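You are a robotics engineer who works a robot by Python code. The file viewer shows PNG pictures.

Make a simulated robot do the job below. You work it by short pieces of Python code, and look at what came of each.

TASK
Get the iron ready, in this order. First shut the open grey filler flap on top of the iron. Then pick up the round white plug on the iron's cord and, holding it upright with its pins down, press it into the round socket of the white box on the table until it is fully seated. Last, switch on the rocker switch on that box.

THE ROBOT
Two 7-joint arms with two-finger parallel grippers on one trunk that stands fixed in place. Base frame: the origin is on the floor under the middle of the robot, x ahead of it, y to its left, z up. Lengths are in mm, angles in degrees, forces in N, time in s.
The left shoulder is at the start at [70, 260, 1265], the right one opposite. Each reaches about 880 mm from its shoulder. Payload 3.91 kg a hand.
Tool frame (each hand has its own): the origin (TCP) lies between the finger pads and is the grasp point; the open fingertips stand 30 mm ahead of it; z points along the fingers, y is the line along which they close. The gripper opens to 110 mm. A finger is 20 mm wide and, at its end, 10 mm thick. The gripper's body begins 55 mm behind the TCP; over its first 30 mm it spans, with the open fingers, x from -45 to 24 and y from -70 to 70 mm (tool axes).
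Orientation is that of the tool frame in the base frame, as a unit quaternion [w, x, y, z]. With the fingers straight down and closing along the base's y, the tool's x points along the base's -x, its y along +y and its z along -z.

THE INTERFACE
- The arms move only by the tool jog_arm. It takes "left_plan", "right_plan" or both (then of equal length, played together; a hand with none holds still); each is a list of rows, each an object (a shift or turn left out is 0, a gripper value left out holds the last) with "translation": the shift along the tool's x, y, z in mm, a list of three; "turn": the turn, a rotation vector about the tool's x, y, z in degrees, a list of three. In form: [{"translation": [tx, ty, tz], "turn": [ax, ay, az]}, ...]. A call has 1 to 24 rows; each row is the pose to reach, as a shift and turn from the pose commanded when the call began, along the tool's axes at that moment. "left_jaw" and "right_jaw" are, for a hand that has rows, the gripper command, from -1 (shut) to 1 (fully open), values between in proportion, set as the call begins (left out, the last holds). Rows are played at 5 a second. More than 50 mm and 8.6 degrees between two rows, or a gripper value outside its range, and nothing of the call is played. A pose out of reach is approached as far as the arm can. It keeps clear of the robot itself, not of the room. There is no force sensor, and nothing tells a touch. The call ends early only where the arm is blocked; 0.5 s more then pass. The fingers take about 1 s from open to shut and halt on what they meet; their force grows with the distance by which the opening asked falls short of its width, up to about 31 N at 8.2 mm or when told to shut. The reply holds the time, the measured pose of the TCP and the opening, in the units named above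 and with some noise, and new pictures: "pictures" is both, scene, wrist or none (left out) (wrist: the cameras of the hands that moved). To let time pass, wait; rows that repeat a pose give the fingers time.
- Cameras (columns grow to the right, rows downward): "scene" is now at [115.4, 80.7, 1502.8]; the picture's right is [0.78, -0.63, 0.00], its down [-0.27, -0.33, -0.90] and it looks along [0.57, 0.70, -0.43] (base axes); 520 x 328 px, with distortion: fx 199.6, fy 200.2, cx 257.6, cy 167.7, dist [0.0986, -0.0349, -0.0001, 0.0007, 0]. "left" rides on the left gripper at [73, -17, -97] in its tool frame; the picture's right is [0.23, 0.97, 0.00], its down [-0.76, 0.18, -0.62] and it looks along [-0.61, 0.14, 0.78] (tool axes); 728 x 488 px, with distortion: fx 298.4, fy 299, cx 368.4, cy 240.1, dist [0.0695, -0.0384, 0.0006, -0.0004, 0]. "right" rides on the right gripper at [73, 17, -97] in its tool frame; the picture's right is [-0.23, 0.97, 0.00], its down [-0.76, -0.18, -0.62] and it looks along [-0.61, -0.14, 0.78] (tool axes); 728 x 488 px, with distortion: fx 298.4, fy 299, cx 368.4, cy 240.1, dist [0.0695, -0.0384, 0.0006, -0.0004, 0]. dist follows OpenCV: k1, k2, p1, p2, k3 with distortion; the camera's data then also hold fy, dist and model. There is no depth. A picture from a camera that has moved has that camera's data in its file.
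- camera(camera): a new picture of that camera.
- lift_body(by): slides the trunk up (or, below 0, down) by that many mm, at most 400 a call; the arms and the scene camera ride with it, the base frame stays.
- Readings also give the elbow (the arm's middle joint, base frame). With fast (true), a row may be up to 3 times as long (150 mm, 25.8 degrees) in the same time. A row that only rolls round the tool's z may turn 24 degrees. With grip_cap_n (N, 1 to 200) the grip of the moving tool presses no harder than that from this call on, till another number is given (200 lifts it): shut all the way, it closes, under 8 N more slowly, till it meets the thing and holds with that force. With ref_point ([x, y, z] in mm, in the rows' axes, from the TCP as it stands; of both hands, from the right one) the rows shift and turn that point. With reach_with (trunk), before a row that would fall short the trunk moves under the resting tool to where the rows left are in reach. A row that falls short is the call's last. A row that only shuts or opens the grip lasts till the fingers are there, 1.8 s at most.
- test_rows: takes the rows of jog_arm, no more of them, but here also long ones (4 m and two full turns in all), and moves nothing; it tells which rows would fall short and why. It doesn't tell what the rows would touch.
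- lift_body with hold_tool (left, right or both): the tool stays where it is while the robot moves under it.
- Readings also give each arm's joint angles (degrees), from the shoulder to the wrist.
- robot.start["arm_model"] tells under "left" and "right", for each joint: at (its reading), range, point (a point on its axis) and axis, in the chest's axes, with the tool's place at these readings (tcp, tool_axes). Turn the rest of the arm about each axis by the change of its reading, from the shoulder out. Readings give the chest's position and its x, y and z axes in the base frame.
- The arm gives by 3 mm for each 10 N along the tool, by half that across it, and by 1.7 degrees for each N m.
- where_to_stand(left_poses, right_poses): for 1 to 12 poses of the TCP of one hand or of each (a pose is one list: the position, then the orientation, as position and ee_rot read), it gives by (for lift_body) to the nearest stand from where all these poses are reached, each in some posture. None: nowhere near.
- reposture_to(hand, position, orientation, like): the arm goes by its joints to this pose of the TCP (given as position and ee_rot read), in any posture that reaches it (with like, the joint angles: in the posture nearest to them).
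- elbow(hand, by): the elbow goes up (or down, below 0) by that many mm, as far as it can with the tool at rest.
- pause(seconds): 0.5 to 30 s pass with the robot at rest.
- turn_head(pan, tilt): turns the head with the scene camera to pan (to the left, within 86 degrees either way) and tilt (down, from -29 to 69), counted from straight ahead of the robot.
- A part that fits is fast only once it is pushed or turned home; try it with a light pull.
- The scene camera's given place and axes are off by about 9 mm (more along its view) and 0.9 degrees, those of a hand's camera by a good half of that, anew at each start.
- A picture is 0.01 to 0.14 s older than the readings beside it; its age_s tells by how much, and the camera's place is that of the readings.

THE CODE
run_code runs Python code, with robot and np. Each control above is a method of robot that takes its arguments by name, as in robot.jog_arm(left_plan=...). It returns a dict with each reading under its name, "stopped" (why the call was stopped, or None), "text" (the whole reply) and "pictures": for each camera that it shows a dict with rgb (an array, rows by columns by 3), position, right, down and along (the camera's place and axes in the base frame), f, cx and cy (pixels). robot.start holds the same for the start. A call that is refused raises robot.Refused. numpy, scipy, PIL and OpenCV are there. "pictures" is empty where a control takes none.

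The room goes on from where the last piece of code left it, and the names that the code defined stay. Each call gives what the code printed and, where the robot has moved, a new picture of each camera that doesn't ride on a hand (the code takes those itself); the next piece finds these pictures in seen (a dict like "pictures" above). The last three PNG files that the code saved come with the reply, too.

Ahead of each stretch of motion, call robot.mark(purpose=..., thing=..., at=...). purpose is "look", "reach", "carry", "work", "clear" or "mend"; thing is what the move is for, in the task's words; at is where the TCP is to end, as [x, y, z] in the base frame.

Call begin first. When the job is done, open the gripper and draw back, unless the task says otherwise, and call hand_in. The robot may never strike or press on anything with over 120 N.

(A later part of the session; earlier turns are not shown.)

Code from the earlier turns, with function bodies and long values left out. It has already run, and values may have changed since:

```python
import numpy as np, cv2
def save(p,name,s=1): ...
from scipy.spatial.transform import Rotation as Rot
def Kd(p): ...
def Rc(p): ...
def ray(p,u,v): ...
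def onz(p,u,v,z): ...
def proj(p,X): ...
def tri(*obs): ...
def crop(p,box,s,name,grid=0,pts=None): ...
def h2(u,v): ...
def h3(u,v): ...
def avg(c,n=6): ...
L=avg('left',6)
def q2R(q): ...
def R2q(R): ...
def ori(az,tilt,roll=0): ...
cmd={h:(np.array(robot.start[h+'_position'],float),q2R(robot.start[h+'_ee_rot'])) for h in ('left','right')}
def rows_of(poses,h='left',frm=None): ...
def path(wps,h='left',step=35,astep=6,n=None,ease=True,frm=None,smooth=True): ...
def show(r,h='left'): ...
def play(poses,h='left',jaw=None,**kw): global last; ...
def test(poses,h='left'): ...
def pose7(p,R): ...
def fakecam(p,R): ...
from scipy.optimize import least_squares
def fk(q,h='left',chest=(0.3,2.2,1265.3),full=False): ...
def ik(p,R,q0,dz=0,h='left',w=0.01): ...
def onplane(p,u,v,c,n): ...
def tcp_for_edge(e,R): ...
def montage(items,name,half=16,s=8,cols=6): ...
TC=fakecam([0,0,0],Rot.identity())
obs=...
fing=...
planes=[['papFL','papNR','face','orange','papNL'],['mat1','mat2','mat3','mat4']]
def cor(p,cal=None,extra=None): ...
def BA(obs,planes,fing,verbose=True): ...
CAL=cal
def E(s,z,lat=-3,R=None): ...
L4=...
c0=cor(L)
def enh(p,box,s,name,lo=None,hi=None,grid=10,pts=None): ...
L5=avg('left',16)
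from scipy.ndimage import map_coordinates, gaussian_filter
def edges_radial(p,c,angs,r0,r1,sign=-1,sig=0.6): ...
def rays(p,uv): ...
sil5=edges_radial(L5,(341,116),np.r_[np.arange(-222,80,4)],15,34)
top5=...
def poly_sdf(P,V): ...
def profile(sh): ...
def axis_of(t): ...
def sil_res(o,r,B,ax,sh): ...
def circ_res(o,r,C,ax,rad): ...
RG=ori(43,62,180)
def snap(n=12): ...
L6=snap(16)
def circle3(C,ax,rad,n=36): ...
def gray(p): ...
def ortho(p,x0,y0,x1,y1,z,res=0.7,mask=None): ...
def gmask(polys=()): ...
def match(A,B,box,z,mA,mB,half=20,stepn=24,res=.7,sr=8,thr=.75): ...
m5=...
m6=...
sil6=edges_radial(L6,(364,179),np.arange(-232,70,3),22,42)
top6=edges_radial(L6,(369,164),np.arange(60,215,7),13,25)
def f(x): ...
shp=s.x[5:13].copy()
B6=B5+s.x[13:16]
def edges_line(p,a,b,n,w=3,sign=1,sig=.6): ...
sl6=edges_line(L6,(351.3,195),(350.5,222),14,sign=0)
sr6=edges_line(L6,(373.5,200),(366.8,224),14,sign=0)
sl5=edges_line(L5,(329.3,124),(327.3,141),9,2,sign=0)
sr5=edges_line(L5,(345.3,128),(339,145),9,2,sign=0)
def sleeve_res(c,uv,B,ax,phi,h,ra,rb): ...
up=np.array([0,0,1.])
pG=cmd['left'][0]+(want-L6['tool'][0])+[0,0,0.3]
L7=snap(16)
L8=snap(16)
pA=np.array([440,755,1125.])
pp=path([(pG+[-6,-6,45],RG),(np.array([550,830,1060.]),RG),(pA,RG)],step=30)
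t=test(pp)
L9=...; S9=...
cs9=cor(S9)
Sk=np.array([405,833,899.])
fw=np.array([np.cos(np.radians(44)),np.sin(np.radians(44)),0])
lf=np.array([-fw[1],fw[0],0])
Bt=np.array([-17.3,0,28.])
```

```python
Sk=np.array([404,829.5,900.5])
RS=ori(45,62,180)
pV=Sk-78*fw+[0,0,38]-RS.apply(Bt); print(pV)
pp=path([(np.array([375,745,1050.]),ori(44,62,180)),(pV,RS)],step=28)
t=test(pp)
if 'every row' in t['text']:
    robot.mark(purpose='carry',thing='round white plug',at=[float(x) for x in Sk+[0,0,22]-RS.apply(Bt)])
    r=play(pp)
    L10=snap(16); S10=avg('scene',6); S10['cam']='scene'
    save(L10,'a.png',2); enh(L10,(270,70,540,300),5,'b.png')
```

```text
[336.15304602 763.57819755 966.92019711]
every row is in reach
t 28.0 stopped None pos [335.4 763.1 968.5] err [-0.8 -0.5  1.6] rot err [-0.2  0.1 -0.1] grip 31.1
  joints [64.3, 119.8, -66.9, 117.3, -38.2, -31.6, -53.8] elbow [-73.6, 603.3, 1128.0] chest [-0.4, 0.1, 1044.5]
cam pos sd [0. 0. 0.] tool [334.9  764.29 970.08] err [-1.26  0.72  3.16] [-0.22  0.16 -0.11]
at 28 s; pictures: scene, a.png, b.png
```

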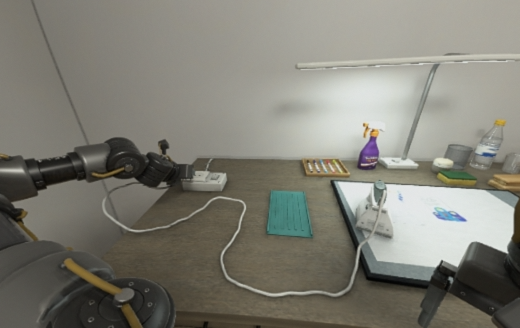

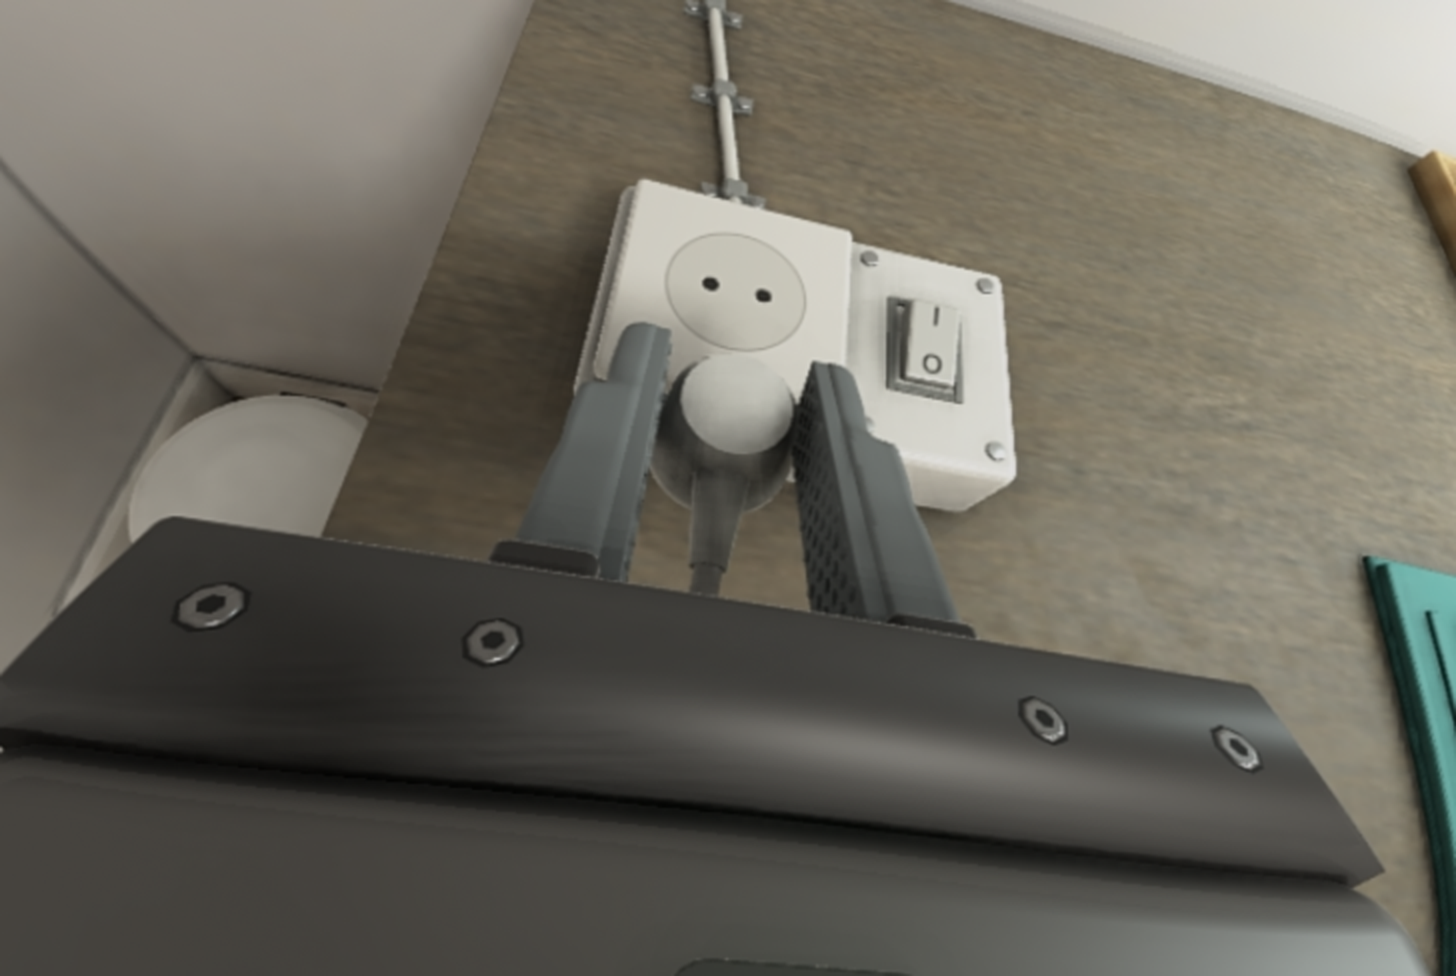

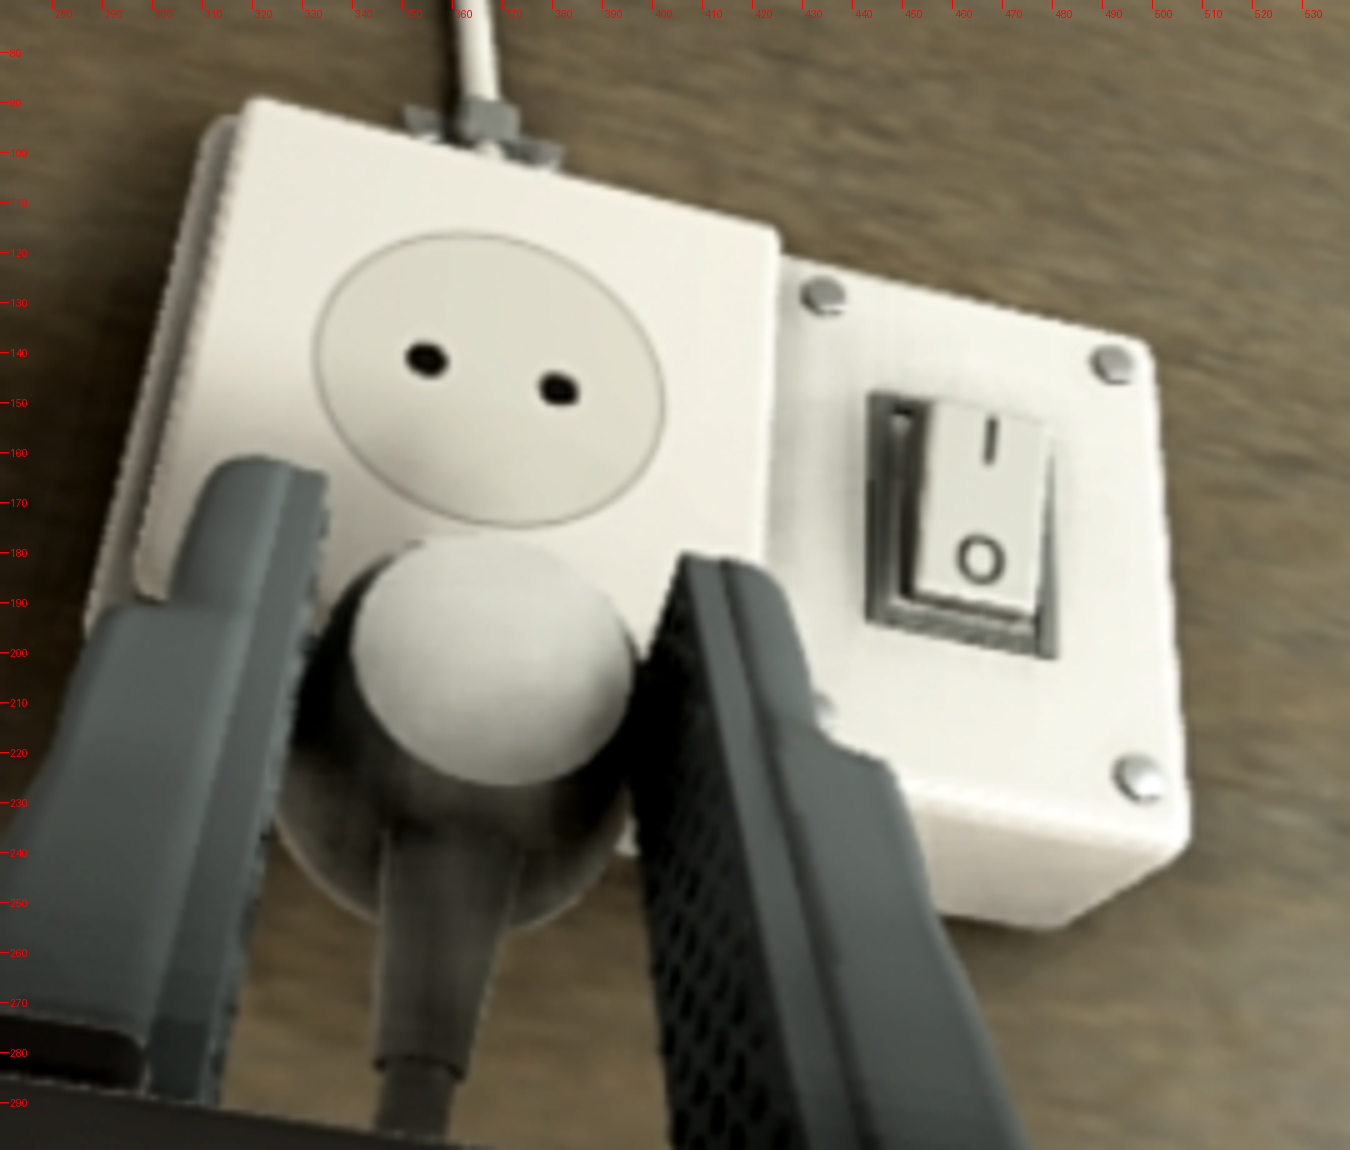

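```python
c10=cor(L10)
def blob(p,u,v,r=7):
    g=gray(p); yy,xx=np.mgrid[:g.shape[0],:g.shape[1]]
    for it in range(3):
        d=np.hypot(xx-u,yy-v); bg=np.median(g[(d>r)&(d<r+2)]); w=np.clip(bg-g-8,0,None)*(d<=r); u,v=(w*xx).sum()/w.sum(),(w*yy).sum()/w.sum()
    return np.array([u,v])
hL=blob(L10,354.8,141.4);hR=blob(L10,381.3,147.3);print(hL,hR)
h0L=blob(L,588.6,164.4,4)
def ring_pts(p,c,angs,r0,r1):
    g=gaussian_filter(gray(p),.6);out=[]
    for a in np.radians(angs):
        rr=np.arange(r0,r1,.05);u=c[0]+rr*np.cos(a);v=c[1]+rr*np.sin(a);s=map_coordinates(g,[v,u],order=3);s=s-gaussian_filter(s,40);i=np.argmin(s);out.append((u[i],v[i]))
    return np.array(out)
ring10=ring_pts(L10,(367.5,145),np.arange(0,360,6),26,39)
o,rr_=rays(c10,ring10)
for z in (897,899,901,903,905):
    a=onz(c10,*hL,z);b=onz(c10,*hR,z);d=a-b
    g=least_squares(lambda x:circ_res(o,rr_,np.r_[x[:2],z],axis_of(x[3:5]),x[2])/.1,[404,830,25,0,0],loss='soft_l1')
    print(z,((a+b)/2).round(2),np.linalg.norm(d).round(2),np.degrees(np.arctan2(d[1],d[0])).round(2),'ring',g.x.round(2),round(g.cost,1))
print(tri((c10,*hL),(c0,*h0L)),tri((c10,*hL),(cs9,194.6,174.9)))
# plug in the fingers
def plug_meas(p,topangs):
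    top=edges_radial(p,(367.5,201),topangs,20,32)
    fl=np.r_[edges_radial(p,(358.5,222),np.arange(116,160,4),29,41),edges_radial(p,(358.5,222),np.arange(30,68,4),30,42)]
    sl=edges_line(p,(346,244),(344.3,277),14,2.5,sign=0); sr=edges_line(p,(372.3,246),(363.3,281),14,2.5,sign=0)
    return top,fl,sl,sr
e10=plug_meas(L10,np.arange(-20,215,5))
enh(L10,(310,165,410,300),9,'b.png',lo=20,hi=160,pts=np.concatenate(e10))
e8=plug_meas(L8,np.arange(-20,215,5)); enh(L8,(310,165,410,300),9,'a.png',lo=20,hi=160,pts=np.concatenate(e8))
```

```text
[354.88892847 141.50124438] [381.22110744 147.47272826]
897 [412.17 835.51 897.  ] 20.24 135.48 ring [412.13 835.49  26.34  -0.12  -0.12] 141.2
899 [410.77 834.42 899.  ] 20.01 135.48 ring [410.74 834.39  26.04  -0.12  -0.12] 139.5
901 [409.37 833.32 901.  ] 19.78 135.48 ring [409.34 833.3   25.74  -0.12  -0.12] 137.8
903 [407.97 832.22 903.  ] 19.55 135.48 ring [407.94 832.2   25.44  -0.12  -0.12] 136.1
905 [406.57 831.12 905.  ] 19.32 135.48 ring [406.54 831.1   25.14  -0.12  -0.12] 134.4
(array([397.3, 835.1, 905.7]), [2.3, 2.3]) (array([400.3, 840.3, 899.8]), [2.3, 2.3])
at 28 s; pictures: b.png, a.png
```

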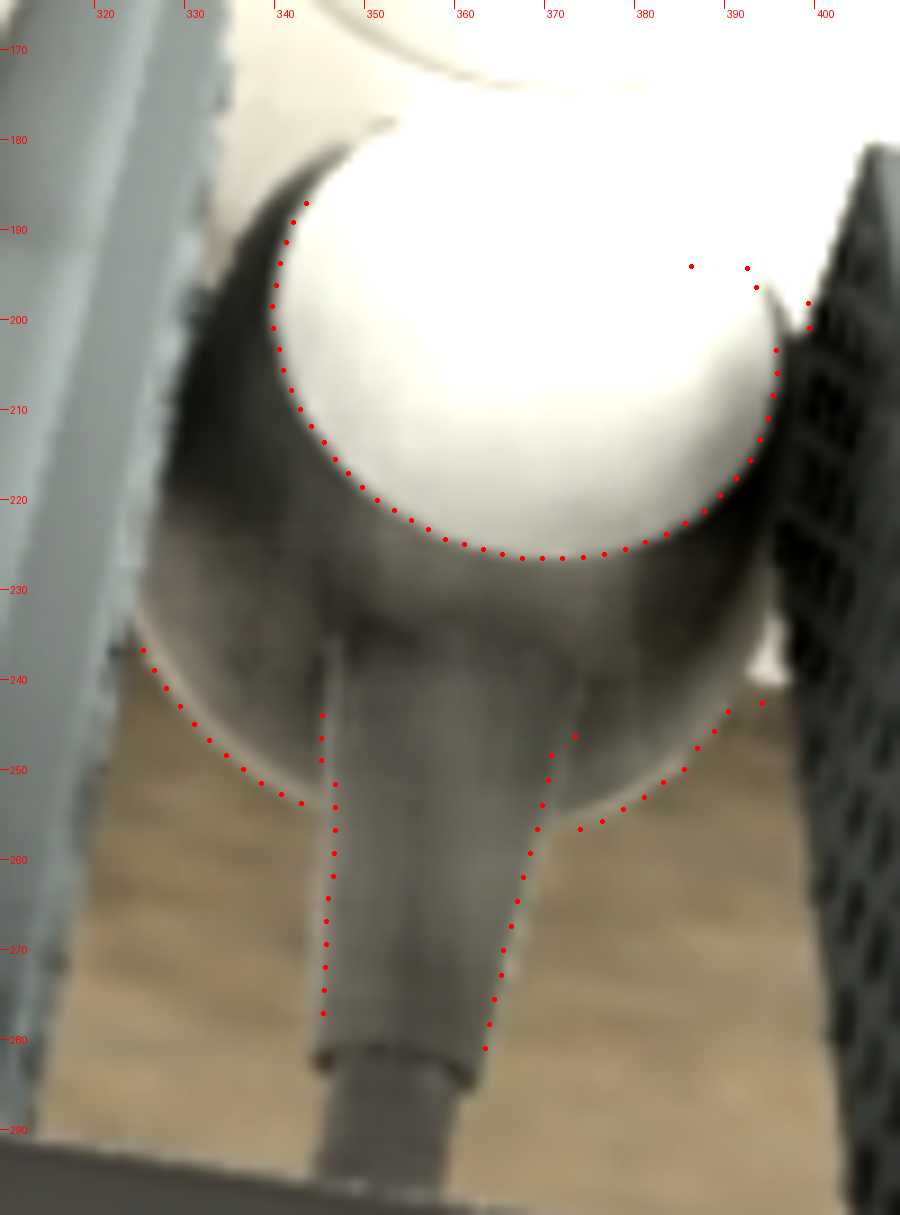

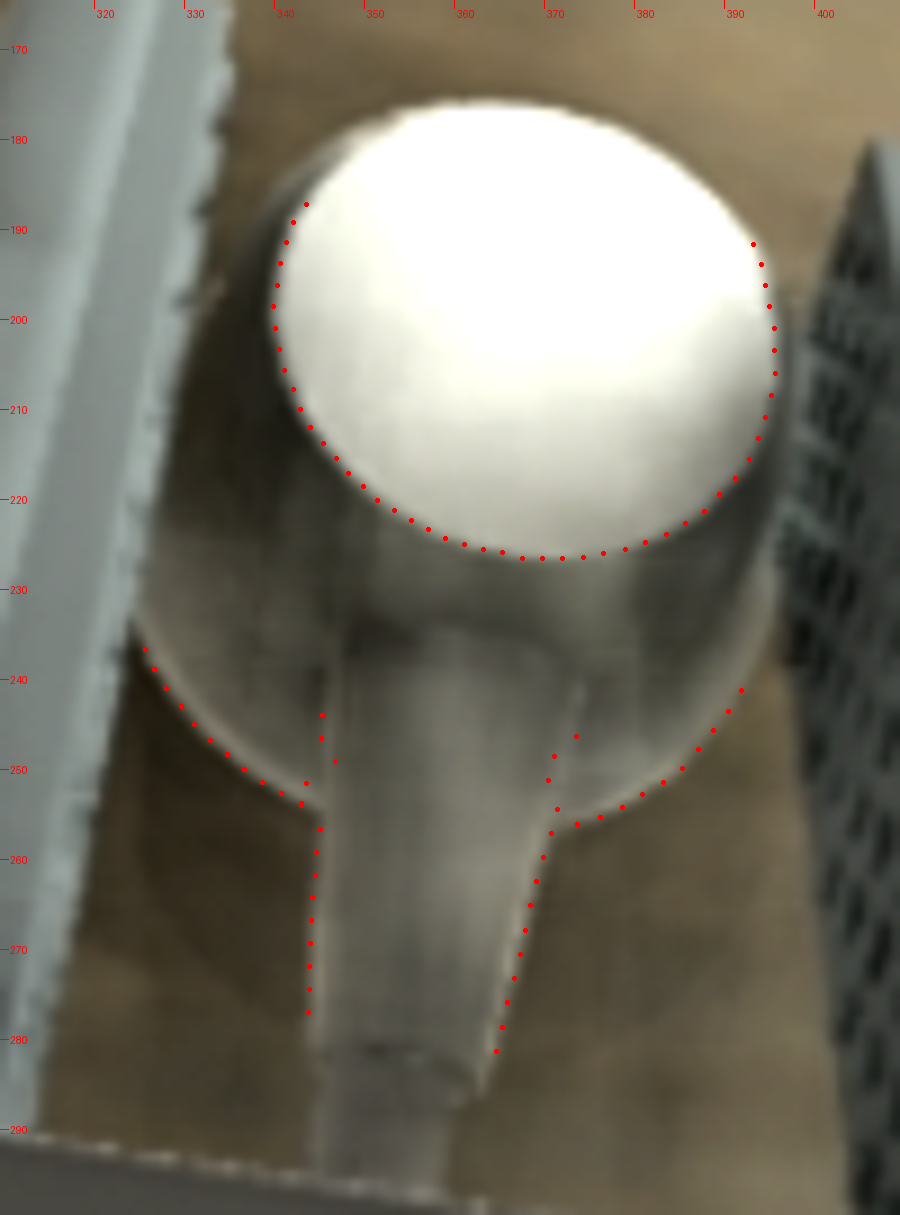

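```python
FP=[[(240,275),(288,185),(312,155),(345,155),(400,170),(432,176),(455,220),(495,322),(250,290)]]
m10=gmask(FP+[[(0,0),(275,0),(165,275),(0,275)],[(305,80),(435,108),(515,130),(520,262),(440,270),(275,210)],[(335,0),(380,0),(390,110),(345,100)],[(455,0),(728,0),(728,125),(700,90)],[(675,270),(728,270),(728,488),(690,488)]])
m9=gmask(FP+[[(0,0),(728,0),(728,200),(228,92),(165,275),(0,275)],[(255,90),(300,90),(295,240),(255,240)],[(205,228),(355,240),(355,300),(205,300)],[(560,150),(728,170),(728,400),(640,330)]])
m7=gmask([[(170,275),(250,165),(315,148),(312,230),(285,300)],[(410,215),(425,180),(460,185),(540,330),(430,320)],[(315,168),(405,168),(405,260),(370,305),(320,300)]])
m0=gmask([[(0,330),(170,160),(225,132),(250,140),(250,190),(190,280)],[(462,228),(484,190),(550,235),(615,335),(505,330)],[(478,165),(595,103),(622,115),(625,185),(510,225)],[(640,0),(728,0),(728,400),(470,320),(655,250)],[(560,190),(590,185),(625,270),(595,275)],[(578,0),(603,0),(595,120),(578,120)],[(520,200),(560,195),(535,245),(520,240)],[(235,140),(302,100),(390,228),(322,260)],[(0,0),(190,0),(130,110),(300,290),(0,260)],[(320,0),(345,0),(375,125),(420,105),(500,0),(540,0),(440,115),(370,145),(335,90)]])
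pairs=[(L5,L6,m5,m6),(L6,L7,m6,m7),(L5,L7,m5,m7),(L10,L9,m10,m9),(L10,L5,m10,m5),(L10,L6,m10,m6),(L9,L5,m9,m5),(L9,L6,m9,m6),(L10,L,m10,m0),(L9,L,m9,m0)]
MM=[]
for A,B,mA,mB in pairs:
    far=(A is L9 or B is L9 or B is L)
    M=match(A,B,(300,560,860,1080),857.4,mA,mB,half=18,stepn=20,res=1.2 if far else .7,sr=8 if far else 10,thr=.7)
    D=np.array([m[3] for m in M]); print(len(M),np.median(D,0).round(1) if len(M) else '',D.std(0).round(2) if len(M) else '')
    MM.append((A,B,np.array([m[0] for m in M]),np.array([m[1] for m in M]),1.2 if far else .7))
```

```text
82 [ 2.6 -0. ] [0.26 0.22]
64 [-2.2 -0.4] [0.82 0.82]
63 [ 0.2 -0.3] [0.45 0.57]
28 [-4.9  0.3] [0.39 0.53]
76 [-6.2 -0.6] [0.87 0.91]
69 [-4.1 -0.5] [0.22 0.28]
17 [-1.4 -0.2] [0.05 0.05]
10 [ 1.2 -0.3] [0.15 0.08]
34 [-7.5 -4.5] [1.28 0.68]
23 [-4.3 -5.2] [0.36 0.54]
at 28 s; pictures: none, as the robot has not moved
```

```python
def onzv(c,uv,z):
    o,r=rays(c,uv); return o+r*((z-o[2])/r[:,2])[:,None]
obs2={k:list(v) for k,v in obs.items()}
obs2['icon'].append((L4,501.3,207.5)); obs2['papFL'].append((L4,278.3,107)); obs2['face'].append((L4,557.5,131.3)); obs2['orange'].append((L4,440.8,92.7))
obs2['holeL']=[(L10,*hL),(L,*h0L),(S9,194.6,174.9)]
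obs2['holeR']=[(L10,*hR),(L,573.6,171.1),(S9,199.3,175)]
obs2['scrNR']=[(L10,497.3,225),(L,499.5,178.8)]
obs2['O']=[(L10,465.6,181.2),(L,524,186.2)]
obs2['I']=[(L10,467.7,157.6),(L,528,196),(L9,329.3,282)]
def BA2(obs,planes,MM,sp=1.0,sr=.12,verbose=True,extra=None):
    names=list(obs); views=[]
    def add(p):
        if not any(p is w for w in views): views.append(p)
    for o in obs.values():
        for p,u,v in o: add(p)
    for m in MM: add(m[0]);add(m[1])
    vi=lambda p:[i for i,w in enumerate(views) if w is p][0]
    X0=np.array([tri(*[(cor(p),u,v) for p,u,v in obs[k]])[0] for k in names])
    byv=[[(names.index(k),u,v) for k in names for p,u,v in obs[k] if p is w] for w in views]; nv=len(views)
    def und(p,uv):
        K,d=Kd(p); x=cv2.undistortPointsIter(np.array(uv,float).reshape(-1,1,2),K,d,None,None,(3,50,1e-9))[:,0]; return np.c_[x,np.ones(len(x))]
    UM=[(vi(m[0]),vi(m[1]),und(m[0],m[2]),und(m[1],m[3]),m[4]*.25,(m[5] if len(m)>5 else 0)) for m in MM if len(m[2])]
    def unpack(x): return dict(left=x[:6],right=x[6:12],scene=x[12:18]),x[18:20],x[20:23],x[23:23+6*nv].reshape(-1,6),x[23+6*nv:].reshape(-1,3)
    def f(x,det=False):
        cal,fg,zs,ex,X=unpack(x); res=[];D=[];C=[cor(w,cal,ex[i]) for i,w in enumerate(views)]
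        RR=[np.array([c['right'],c['down'],c['along']]) for c in C]
        for i,w in enumerate(views):
            if not byv[i]: continue
            idx=[b[0] for b in byv[i]]; e=proj(C[i],X[idx])-np.array([b[1:] for b in byv[i]])
            res.append(e.ravel()/0.4); D+=[(names[j],i,ee.round(1).tolist()) for j,ee in zip(idx,e) if abs(ee).max()>.8]
        for i,j,a,b,sg,k in UM:
            ra=a@RR[i];rb=b@RR[j];oa=C[i]['position'];ob=C[j]['position'];z=zs[k]
            e=(oa+ra*((z-oa[2])/ra[:,2])[:,None]-ob-rb*((z-ob[2])/rb[:,2])[:,None])[:,:2]; res.append(e.ravel()/sg); D.append(('m',i,j,e.std(0).round(2).tolist()))
        F=np.array([a for a,_,_ in fing],float); F[:,0]*=1+fg[0]/10; F[:,2]+=fg[1]
        e=proj(cor(TC,cal),F)-np.array([[u,v] for _,u,v in fing]); res.append(e.ravel()/0.7); D.append(e.round(1).tolist())
        res+=[fg/np.array([1,.7]),cal['left']/np.array([3,3,5,.4,.4,.4]),cal['right']/np.array([3,3,5,.4,.4,.4]),cal['scene']/np.array([5,5,8,.6,.6,.6]),(ex/np.array([sp]*3+[sr]*3)).ravel(),(zs-[857,906,898])/20]
        for pl in planes:
            z=X[[names.index(k) for k in pl],2]; res.append((z-z.mean())/.3)
        if extra: res.append(extra(dict(zip(names,X)),zs))
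        return D if det else np.concatenate(res)
    x0=np.r_[CAL['left'],CAL['right'],CAL['scene'],0,0,857.4,906,898,np.zeros(6*nv),X0.ravel()]
    s=least_squares(f,x0,loss='soft_l1',f_scale=2,x_scale='jac',max_nfev=40)
    cal,fg,zs,ex,X=unpack(s.x); sd=np.sqrt(np.diag(np.linalg.inv(s.jac.T@s.jac)))
    for i,w in enumerate(views): w['ex']=ex[i]
    if verbose:
        print('cost',s.cost,{k:v.round(2) for k,v in cal.items()},'sd left',sd[:6].round(2),'fg',fg.round(2),'zs',zs.round(2),sd[20:23].round(2))
        print(f(s.x,True))
        for i,w in enumerate(views): print(i,w['cam'],np.round(w['position']),(Rc(w)@ex[i,:3]).round(1),(Rc(w)@ex[i,3:]).round(2))
        for k,x_,s_ in zip(names,X,sd[23+6*nv:].reshape(-1,3)): print(k,x_.round(1),s_.round(1))
    return cal,dict(zip(names,X)),zs
cal2,PT2,zs=BA2(obs2,planes+[['holeL','holeR']],MM)
print(np.linalg.norm(PT2['holeL']-PT2['holeR']))
```

```text
cost 76.05506959092125 {'left': array([ 1.41,  2.89,  6.17, -0.11, -0.1 , -0.18]), 'right': array([-0.7 ,  0.02, 12.1 ,  0.61, -0.35,  0.19]), 'scene': array([-1.91, -4.62, -7.17,  0.4 ,  0.82,  1.39])} sd left [0.2  0.46 0.68 0.05 0.05 0.08] fg [-0.55 -0.74] zs [857.32 906.   898.  ] [ 0.99 20.   20.  ]
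[('m', 11, 12, [0.03, 0.03]), ('m', 12, 13, [0.04, 0.04]), ('m', 11, 13, [0.04, 0.04]), ('m', 8, 10, [0.09, 0.08]), ('m', 8, 11, [0.08, 0.06]), ('m', 8, 12, [0.09, 0.07]), ('m', 10, 11, [0.03, 0.04]), ('m', 10, 12, [0.04, 0.04]), ('m', 8, 7, [0.11, 0.11]), ('m', 10, 7, [0.09, 0.12]), [[-0.2, -0.2], [0.1, 0.0], [-1.0, 0.0], [-0.3, 0.0], [0.8, 0.1]]]
0 left [ 543.  362. 1184.] [-0.2  0.8 -0.8] [ 0.03  0.08 -0.03]
1 left [ 651.  269. 1171.] [ 0.1 -0.1  0.9] [ 0.   -0.11  0.04]
2 scene [ 115.   81. 1503.] [-0.   0.1  0. ] [ 0.03  0.03 -0.04]
3 left [ 652.  366. 1142.] [-0.   0.4  0. ] [0.02 0.03 0.06]
4 right [ 312.   28. 1333.] [ 0.2 -0.1 -0.2] [-0.    0.05 -0.03]
5 scene [ 115.   81. 1503.] [ 0.2 -0.2  0.2] [-0.02 -0.06 -0.04]
6 scene [ 115.   80. 1284.] [-0.1 -0.  -0.3] [-0.05  0.04  0.  ]
7 left [ 280.  483. 1320.] [-0.6  0.6  1.3] [ 0.08 -0.05  0.12]
8 left [ 287.  740. 1080.] [-0.5 -0.6 -1.3] [ 0.    0.04 -0.01]
9 scene [ 116.   81. 1283.] [-0.1  0.2  0.2] [ 0.06 -0.    0.04]
10 left [ 390.  734. 1237.] [ 0.2 -0.3  0.1] [-0.03 -0.03  0.01]
11 left [ 501.  769. 1077.] [ 1.5 -0.4  0.1] [-0.03  0.03 -0.02]
12 left [ 534.  838. 1039.] [ 0.1 -0.8 -0.9] [ 0.02  0.04 -0.06]
13 left [ 562.  861. 1014.] [-0.7  0.2  0.9] [-0.05 -0.03 -0.04]
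padFL [847.  469.3 866.8] [2.2 1.3 2.4]
papFL [849.9 439.8 868.4] [1.9 1.  1.9]
papNR [ 902.8 -202.1  868.4] [2.4 3.4 1.9]
padNR [ 903.5 -296.2  867.4] [2.6 4.2 2.2]
face [917.7 127.2 868.4] [2.2 1.5 1.9]
orange [924.8 275.  868.4] [2.3 0.9 1.9]
tray [948.5 438.2 873.7] [3.1 1.3 2.5]
icon [745.2 257.9 969.6] [1.3 0.8 1.6]
tab [758.  262.4 991.8] [1.5 0.8 1.6]
mat1 [424.6 418.3 858.2] [1.2 0.9 2.4]
mat2 [516.8 319.4 858.2] [1.5 1.  2.4]
mat3 [604.3 586.5 858.2] [1.9 1.2 2.4]
mat4 [698.5 488.2 858.3] [2.2 1.  2.4]
padNL [501.9 167.8 857.5] [1.3 1.3 2.2]
papNL [561.6 171.3 868.3] [1.5 1.3 1.9]
holeL [396.3 834.7 907.4] [0.9 1.  1.4]
holeR [409.8 821.3 907.3] [0.9 0.9 1.4]
scrNR [448.2 729.4 898.3] [0.9 0.6 1.2]
O [448.8 767.9 903.9] [1.  0.7 1.3]
I [461.7 780.9 907.7] [0.8 0.7 1.1]
19.031267284403434
at 28 s; pictures: none, as the robot has not moved
```

```python
CAL=cal2
def cx(p): return cor(p,None,p.get('ex'))
sil7=edges_radial(L7,(361,214),np.r_[np.arange(-236,0,3),np.arange(52,74,3)],30,46)
top7=edges_radial(L7,(366.5,200),np.arange(15,215,5),20,31)
O=[(rays(cx(L5),sil5),rays(cx(L5),top5),.2,.5),(rays(cx(L6),sil6),rays(cx(L6),top6),.15,.2),(rays(cx(L7),sil7),rays(cx(L7),top7),.1,.1)]
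def f(x):
    B=x[:3];ax=axis_of(x[3:5]);sh=x[5:13];out=[]
    for (o,a),(_,b),s1,s2 in O: out+=[sil_res(o,a,B,ax,sh)/s1,circ_res(o,b,B+sh[7]*ax,ax,sh[6])/s2]
    return np.r_[np.concatenate(out),(sh[3]-sh[1]-1.5)/1.5]
s=least_squares(f,np.r_[B6,0,0,shp],loss='soft_l1'); print(s.cost,s.x.round(2)); print(np.sqrt(np.diag(np.linalg.pinv(s.jac.T@s.jac))).round(2))
shp=s.x[5:13].copy(); BT=s.x[:3].copy(); axT=axis_of(s.x[3:5])
sl7=edges_line(L7,(343.6,257),(342.7,278),12,2.5,sign=1); sr7=edges_line(L7,(369.3,257),(363.3,281),12,2.5,sign=-1)
g=least_squares(lambda x:np.r_[sleeve_res(cx(L6),np.r_[sl6,sr6],BT,up,*x),sleeve_res(cx(L5),np.r_[sl5,sr5],BT,up,*x),sleeve_res(cx(L7),np.r_[sl7,sr7],BT,up,*x)]/.15,[222,14,6,4.3],loss='soft_l1'); print('sleeve',g.x,g.cost); slv=g.x
# in the hand: tool frame = camera rigid
cT=cor(TC)
def in_tool(sil,top,sle,far=None):
    R7=RG
    cam=cor(dict(fakecam([0,0,0],RG),cam='left'))
    o,a=rays(cam,sil);_,b=rays(cam,top)
    def f(x):
        B=x[:3];ax=axis_of(x[3:5])
        return np.r_[sil_res(o,a,B,ax,shp)/.1,circ_res(o,b,B+shp[7]*ax,ax,shp[6])/.1,sleeve_res(cam,sle,B,ax,x[5],*slv[1:])/.1]
    s=least_squares(f,np.r_[RG.apply(Bt),0,0,222],loss='soft_l1')
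    print('rel',s.x.round(2),round(s.cost,1),np.sqrt(np.diag(np.linalg.inv(s.jac.T@s.jac))).round(2),'tips',(s.x[:3]-19*axis_of(s.x[3:5])).round(2)); return s.x
x7=in_tool(sil7,top7,np.r_[sl7,sr7])
far8=edges_radial(L8,(367.5,201),np.arange(-125,-35,4),20,32)
sle8=np.r_[edges_line(L8,(344.8,258),(343.7,279),12,2.5,sign=1),edges_line(L8,(370.3,258),(364.2,282),12,2.5,sign=-1)]
x8=in_tool(np.r_[e8[1],far8],e8[0][5:],sle8)
enh(L7,(310,165,410,300),9,'a.png',lo=20,hi=160,pts=np.r_[sil7,top7,sl7,sr7])
```

```text
234.1597808322345 [620.69 893.06 878.95  -0.29   0.1   17.9    4.34  11.85 -11.05  14.35
  18.77  11.82  22.53]
[0.08 0.06 0.19 0.1  0.1  0.03 0.12 1.3  3.43 0.04 0.08 0.03 0.09]
sleeve [222.05987659  12.45082409   5.87238621   4.06772574] 11.270187000296318
rel [ 10.66   9.97 -25.08  -0.66   0.13 222.36] 110.5 [0.05 0.05 0.09 0.08 0.11 0.06] tips [ 10.88   9.92 -44.08]
rel [ 10.68   9.58 -25.2   -0.67  -0.41 222.5 ] 16.2 [0.06 0.04 0.1  0.09 0.11 0.07] tips [ 10.91   9.71 -44.2 ]
at 28 s; pictures: a.png
```

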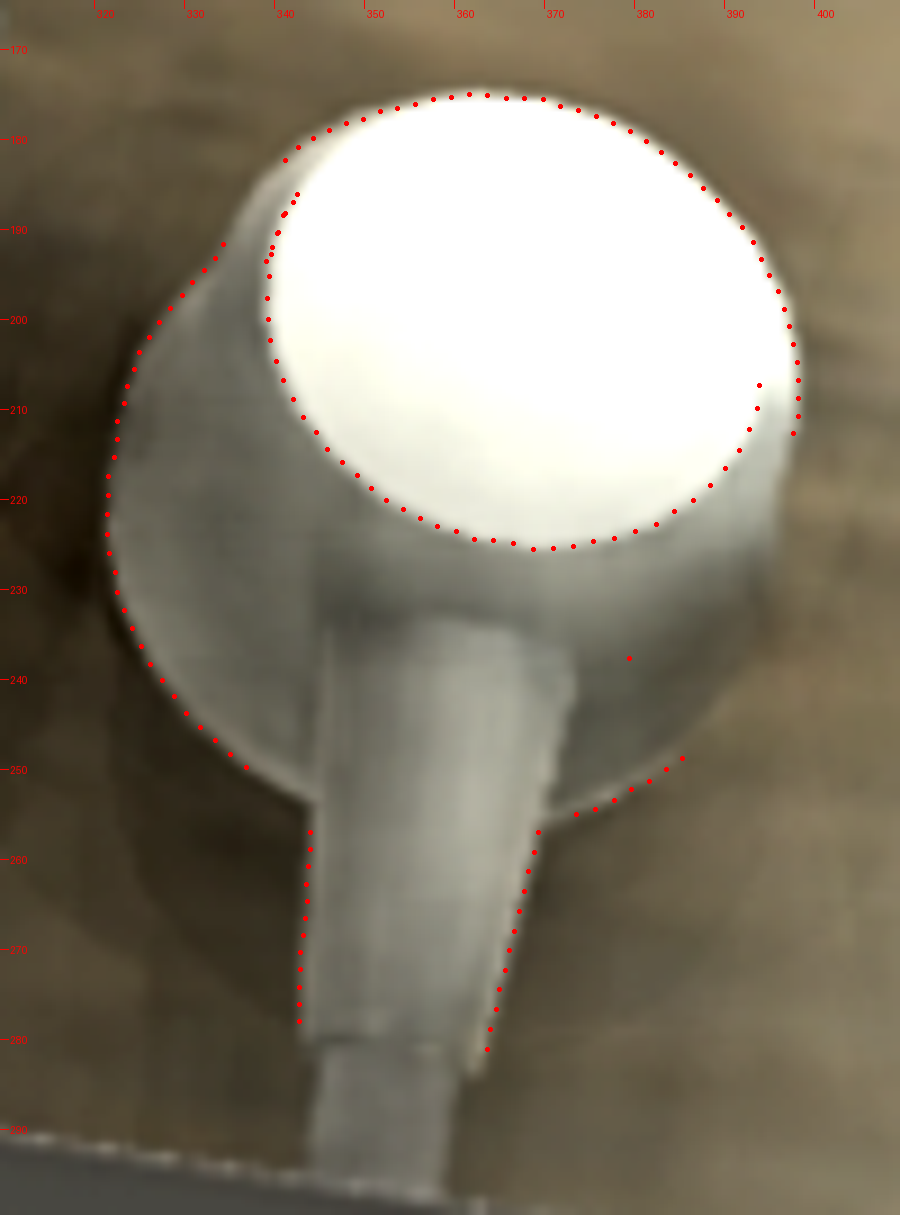

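```python
sil7c=np.array([q for q in sil7 if not (q[0]>375 and 225<q[1]<245) and not(338<q[0]<343 and 185<q[1]<196)])
top7c=edges_radial(L7,(366.5,200),np.arange(25,200,5),20,31)
O=[(rays(cx(L5),sil5),None,.2,.5,.83),(rays(cx(L6),sil6),rays(cx(L6),top6),.15,.2,.6),(rays(cx(L7),sil7c),rays(cx(L7),top7c),.1,.1,.45)]
def f(x):
    B=x[:3];ax=axis_of(x[3:5]);sh=x[5:13];out=[]
    for (o,a),b,s1,s2,mmpx in O:
        out+=[(sil_res(o,a,B,ax,sh)-x[13]*mmpx)/s1]
        if b is not None: out+=[(circ_res(o,b[1],B+sh[7]*ax,ax,sh[6])-x[13]*mmpx)/s2]
    return np.r_[np.concatenate(out),(sh[3]-sh[1]-1.5)/.5,(sh[2]-16)/.5,x[13]/.5]
s=least_squares(f,np.r_[620.7,893,877,0,0,18.2,4,16,5.5,14.3,20,11.7,22.4,0],loss='soft_l1'); print(s.cost,s.x.round(2)); print(np.sqrt(np.diag(np.linalg.pinv(s.jac.T@s.jac))).round(2))
print((f(s.x)[len(sil5)+len(sil6)+len(top6):]*.1).round(2))
shp=s.x[5:13].copy(); BT=s.x[:3].copy(); eb=s.x[13]
shp[[0,2,4,6]]+=eb*.45
g=least_squares(lambda x:np.r_[sleeve_res(cx(L6),np.r_[sl6,sr6],BT,up,*x),sleeve_res(cx(L5),np.r_[sl5,sr5],BT,up,*x),sleeve_res(cx(L7),np.r_[sl7,sr7],BT,up,*x)]/.15,[222,14,6,4.3],loss='soft_l1'); print('sleeve',g.x,g.cost); slv=g.x
x7=in_tool(sil7c,top7c,np.r_[sl7,sr7]); x8=in_tool(np.r_[e8[1],far8],e8[0][9:-3],sle8)
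print('pin marks',onz(cx(L5),348.5,143,857.3)-BT,onz(cx(L5),326.5,137,857.3)-BT)
```

```text
128.86719904106118 [620.74 893.13 878.58  -0.15   0.11  17.93   4.33  15.85   5.49  14.45
  18.96  11.92  22.77  -0.1 ]
[0.08 0.06 0.18 0.16 0.12 0.06 0.13 0.34 0.64 0.07 0.1  0.04 0.14 0.08]
[ 0.03 -0.01 -0.04  0.01  0.02 -0.05  0.01  0.02  0.    0.01  0.06  0.12
 -0.02  0.07  0.08  0.02 -0.02  0.09 -0.11 -0.12 -0.01 -0.11 -0.02 -0.04
  0.12  0.03 -0.02 -0.03 -0.06  0.01  0.05  0.06 -0.03 -0.    0.05  0.02
 -0.06 -0.09 -0.24 -0.17 -0.21 -0.21 -0.11 -0.09  0.01 -0.04 -0.14 -0.11
 -0.03 -0.14 -0.08 -0.09 -0.05 -0.05 -0.08 -0.1  -0.11 -0.07 -0.08 -0.03
 -0.07  0.03  0.05 -0.02 -0.07  0.01 -0.02 -0.08 -0.07 -0.02 -0.03 -0.03
  0.04 -0.09  0.3   0.16  0.12 -0.06  0.02 -0.01 -0.11 -0.07 -0.03 -0.03
  0.03  0.04 -0.02  0.1   0.02  0.03 -0.01  0.07  0.09  0.15 -0.03 -0.02
  0.12  0.    0.09  0.06  0.06  0.13  0.04 -0.03  0.02  0.05 -0.02  0.07
  0.06  0.09  0.08  0.07  0.03  0.   -0.05  0.01 -0.07 -0.03 -0.02]
sleeve [222.09645952  12.8102442    5.88036787   4.0754089 ] 11.332931998995885
rel [ 10.77  10.1  -25.57  -0.54   0.01 222.38] 22.0 [0.05 0.06 0.1  0.08 0.11 0.06] tips [ 10.94  10.1  -44.57]
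rel [ 10.82   9.62 -25.69  -0.62  -0.32 222.4 ] 15.1 [0.07 0.04 0.11 0.09 0.11 0.07] tips [ 11.03   9.72 -44.69]
pin marks [  6.94827565  -6.43772415 -21.28336318] [ -6.32458861   7.52560292 -21.28336318]
at 28 s; pictures: none, as the robot has not moved
```

```python
axH=RG.inv().apply(axis_of([-.55,-.25])); BH=RG.inv().apply([10.82,9.62,-25.69]); tipH=BH-21.3*axH
pinH=RG.inv().apply([np.cos(np.radians(132.4)),np.sin(np.radians(132.4)),0]); pinH-=axH*(pinH@axH); pinH/=np.linalg.norm(pinH)
Hm=(PT2['holeL']+PT2['holeR'])/2
dH=onz(cx(L10),*hL,Hm[2])-onz(cx(L10),*hR,Hm[2]); dH/=np.linalg.norm(dH); print(Hm,np.degrees(np.arctan2(dH[1],dH[0])))
Rwant,_=Rot.align_vectors([up,dH],[axH,pinH])
def true_tool(p):
    c=cx(p); ct=cor(TC); R=Rot.from_matrix(Rc(c)@Rc(ct).T); return c['position']-R.apply(ct['position']),R
pt,Rt=true_tool(L10); ep=pt-cmd['left'][0]; eR=Rt*cmd['left'][1].inv(); print(ep,eR.as_rotvec(degrees=True))
RI=eR.inv()*Rwant
pH=Hm+[0,0,5.5]-Rwant.apply(tipH)-ep; print(pH,(RI*RS.inv()).as_rotvec(degrees=True))
pp=path([(pH-18*fw+[0,0,7],RI),(pH,RI)],n=6)
t=test(pp)
if 'every row' in t['text']:
    robot.mark(purpose='carry',thing='round white plug',at=[float(x) for x in pH])
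    r=play(pp)
    L11=snap(16)
    save(L11,'a.png',2); enh(L11,(230,120,600,340),4,'b.png')
```

```text
[403.02845198 828.00308719 907.35384154] 135.40338742270316
[-1.80979102  0.13828042  1.80159551] [-0.21214734  0.19188225 -0.12546076]
[394.77837954 817.81615185 958.18665295] [-0.06389939  0.34452884  1.13030378]
every row is in reach
t 29.8 stopped None pos [393.8 817.9 960.1] err [-1.   0.1  1.9] rot err [-0.1 -0.2 -0.3] grip 31.1
  joints [61.0, 109.1, -63.3, 100.6, -36.7, -28.9, -60.3] elbow [-8.1, 626.7, 1106.5] chest [-0.5, 0.1, 1044.5]
cam pos sd [0. 0. 0.] tool [394.52 818.03 960.49] err [-0.26  0.22  2.3 ] [-0.33 -0.04 -0.31]
at 30 s; pictures: scene, a.png, b.png
```

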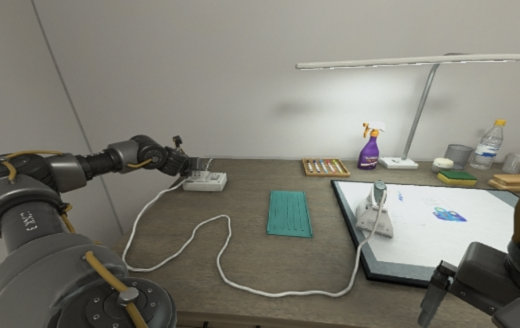

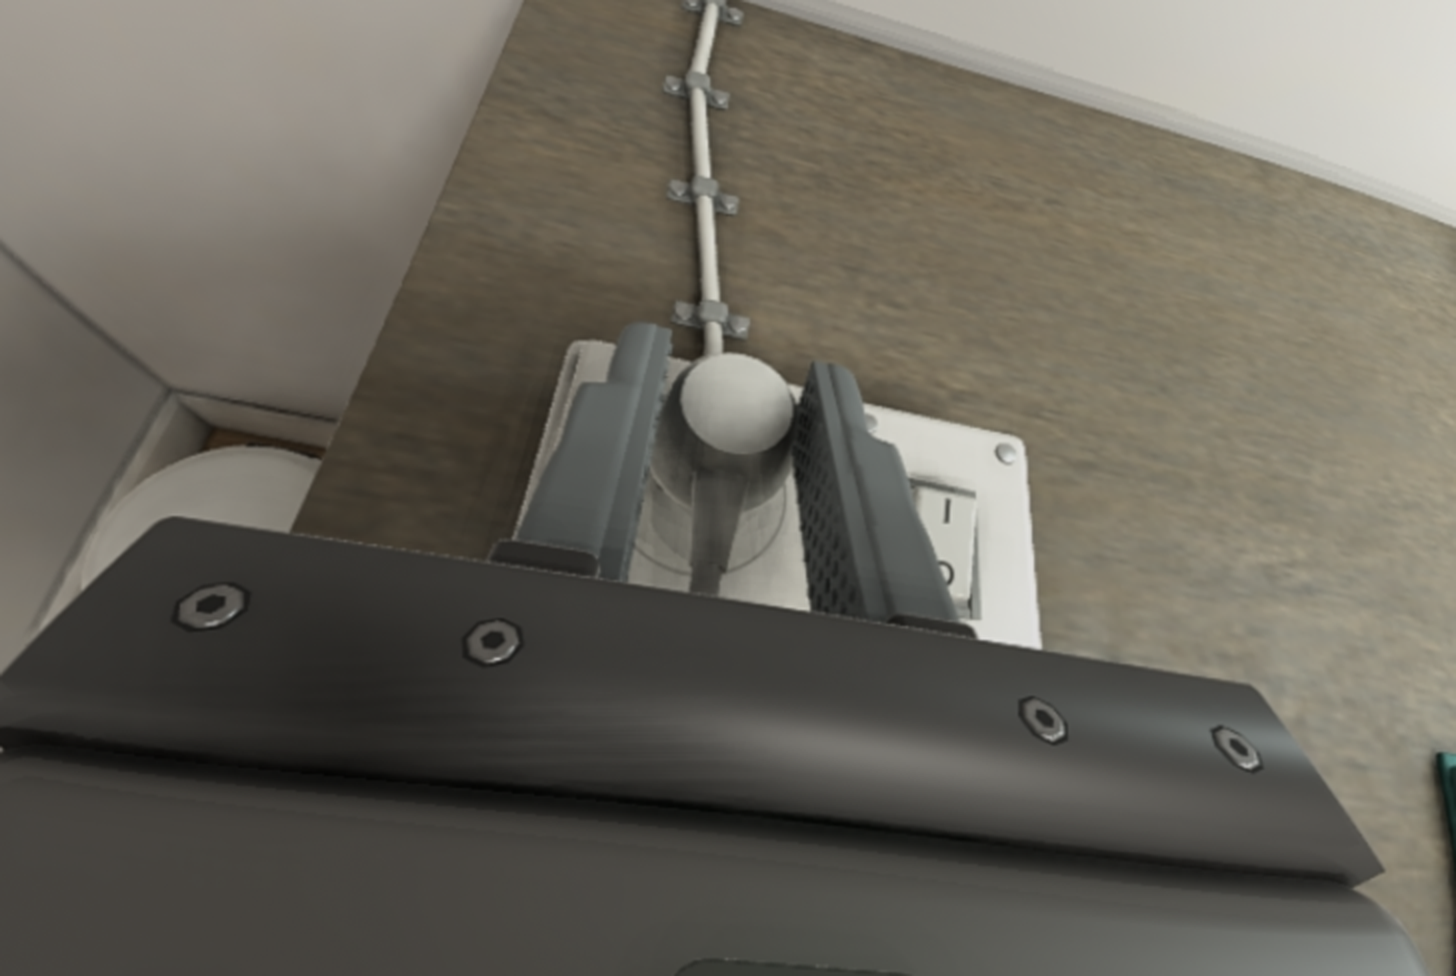

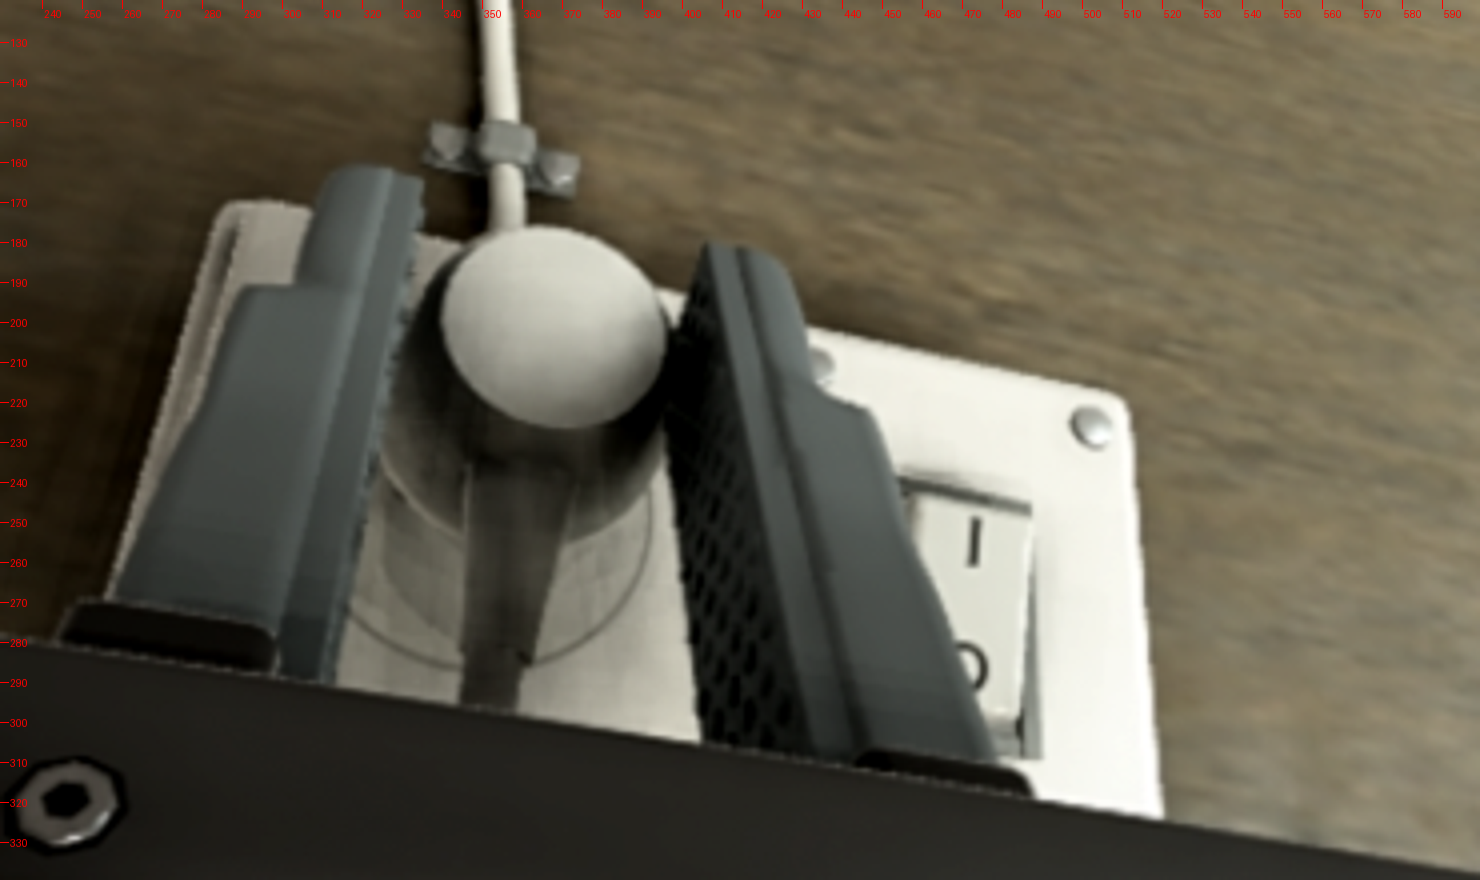

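```python
o,rr_=rays(cx(L10),ring10)
g=least_squares(lambda x:circ_res(o,rr_,np.r_[x[:2],Hm[2]],up,x[2])/.1,[404,830,25],loss='cauchy'); print('ring',g.x, 'holes',(onz(cx(L10),*hL,Hm[2])+onz(cx(L10),*hR,Hm[2]))/2); RING=g.x
Hm=(onz(cx(L10),*hL,Hm[2])+onz(cx(L10),*hR,Hm[2]))/2
m11=gmask(FP+[[(0,0),(272,0),(148,275),(0,275)],[(270,160),(525,205),(535,335),(240,290)],[(325,0),(380,0),(382,175),(328,170)],[(360,0),(728,0),(728,122),(375,12)],[(710,370),(728,370),(728,488),(710,488)]])
def localize(p,mask,ring=True,refs=None,vis=None):
    A=[];B=[]
    for ref,mr in refs or [(L10,m10),(L5,m5),(L6,m6)]:
        M=match(ref,p,(330,600,760,1080),zs[0],mr,mask,half=18,stepn=20,res=.7,sr=11,thr=.75)
        if M: A.append(onzv(cx(ref),np.array([m[0] for m in M]),zs[0]));B.append(np.array([m[1] for m in M]))
    A=np.concatenate(A);B=np.concatenate(B)
    def f1(x): return np.r_[(onzv(cor(p,None,x),B,zs[0])-A)[:,:2].ravel()/.15,x/np.array([2,2,2,.2,.2,.2])]
    s=least_squares(f1,np.zeros(6),loss='soft_l1'); p['ex']=s.x
    print('matches',len(A),'rms',(np.median(abs(f1(s.x)[:-6]))*.15).round(3),'ex',s.x.round(2))
    pt,Rt=true_tool(p); tip=pt+Rt.apply(tipH); ax=Rt.apply(axH); pl=Rt.apply(pinH)
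    print('tip-holes',(tip-Hm).round(2),'fw,lf',((tip-Hm)@fw).round(2),((tip-Hm)@lf).round(2),'lean',np.degrees(ax[:2]).round(2),'pin az',np.degrees(np.arctan2(pl[1],pl[0])).round(2),'| tool-cmd',(pt-cmd['left'][0]).round(2),(Rt*cmd['left'][1].inv()).as_rotvec(degrees=True).round(2))
    return pt,Rt
pt,Rt=localize(L11,m11)
def ring_check(p,name='b.png'):
    c=cx(p); C=np.r_[RING[:2],Hm[2]]; P=proj(c,circle3(C,up,RING[2],90)); cen=proj(c,C)[0]; out=[]
    for u,v in P:
        if v>250 and (320<u<342 or 367<u<396):
            d=np.array([u,v])-cen; r0=np.linalg.norm(d); g=gaussian_filter(gray(p),.6); rr=np.arange(r0-3,r0+3,.05); Q=cen+rr[:,None]*d/r0
            s_=map_coordinates(g,[Q[:,1],Q[:,0]],order=3); s_=s_-np.linspace(s_[0],s_[-1],len(s_)); out.append(Q[np.argmin(s_)])
    out=np.array(out); o,r_=rays(c,out)
    g=least_squares(lambda x:circ_res(o,r_,np.r_[x,Hm[2]],up,RING[2])/.1,RING[:2],loss='cauchy'); print('ring shift',(g.x-RING[:2]).round(2),len(out))
    enh(p,(300,165,420,310),8,name,pts=np.r_[out,proj(c,[Hm+9.5*dH,Hm-9.5*dH])])
ring_check(L11)
def inhand(p):
    top=edges_radial(p,(367.5,201),np.arange(25,200,5),20,32); ref=edges_radial(L8,(367.5,201),np.arange(25,200,5),20,32)
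    d=top-ref; n_=(ref-[367.5,201]);n_/=np.linalg.norm(n_,axis=1)[:,None]
    print('top shift px, radius',np.linalg.lstsq(np.c_[n_,np.ones(len(n_))],(d*n_).sum(1),rcond=None)[0].round(2))
inhand(L10);inhand(L11)
```

```text
ring [403.03232893 828.00122279  24.58442374] holes [403.05794338 828.01764506 907.35384154]
matches 319 rms 0.027 ex [-0.76  0.85  1.43  0.08  0.03  0.03]
tip-holes [1.46 0.13 4.36] fw,lf 1.14 -0.92 lean [-0.3   0.06] pin az 135.2 | tool-cmd [-0.6   0.37  0.62] [-0.27 -0.11 -0.33]
ring shift [0.19 0.09] 23
top shift px, radius [ 0.04 -0.09  0.11]
top shift px, radius [ 0.02 -0.03  0.07]
at 30 s; pictures: b.png
```

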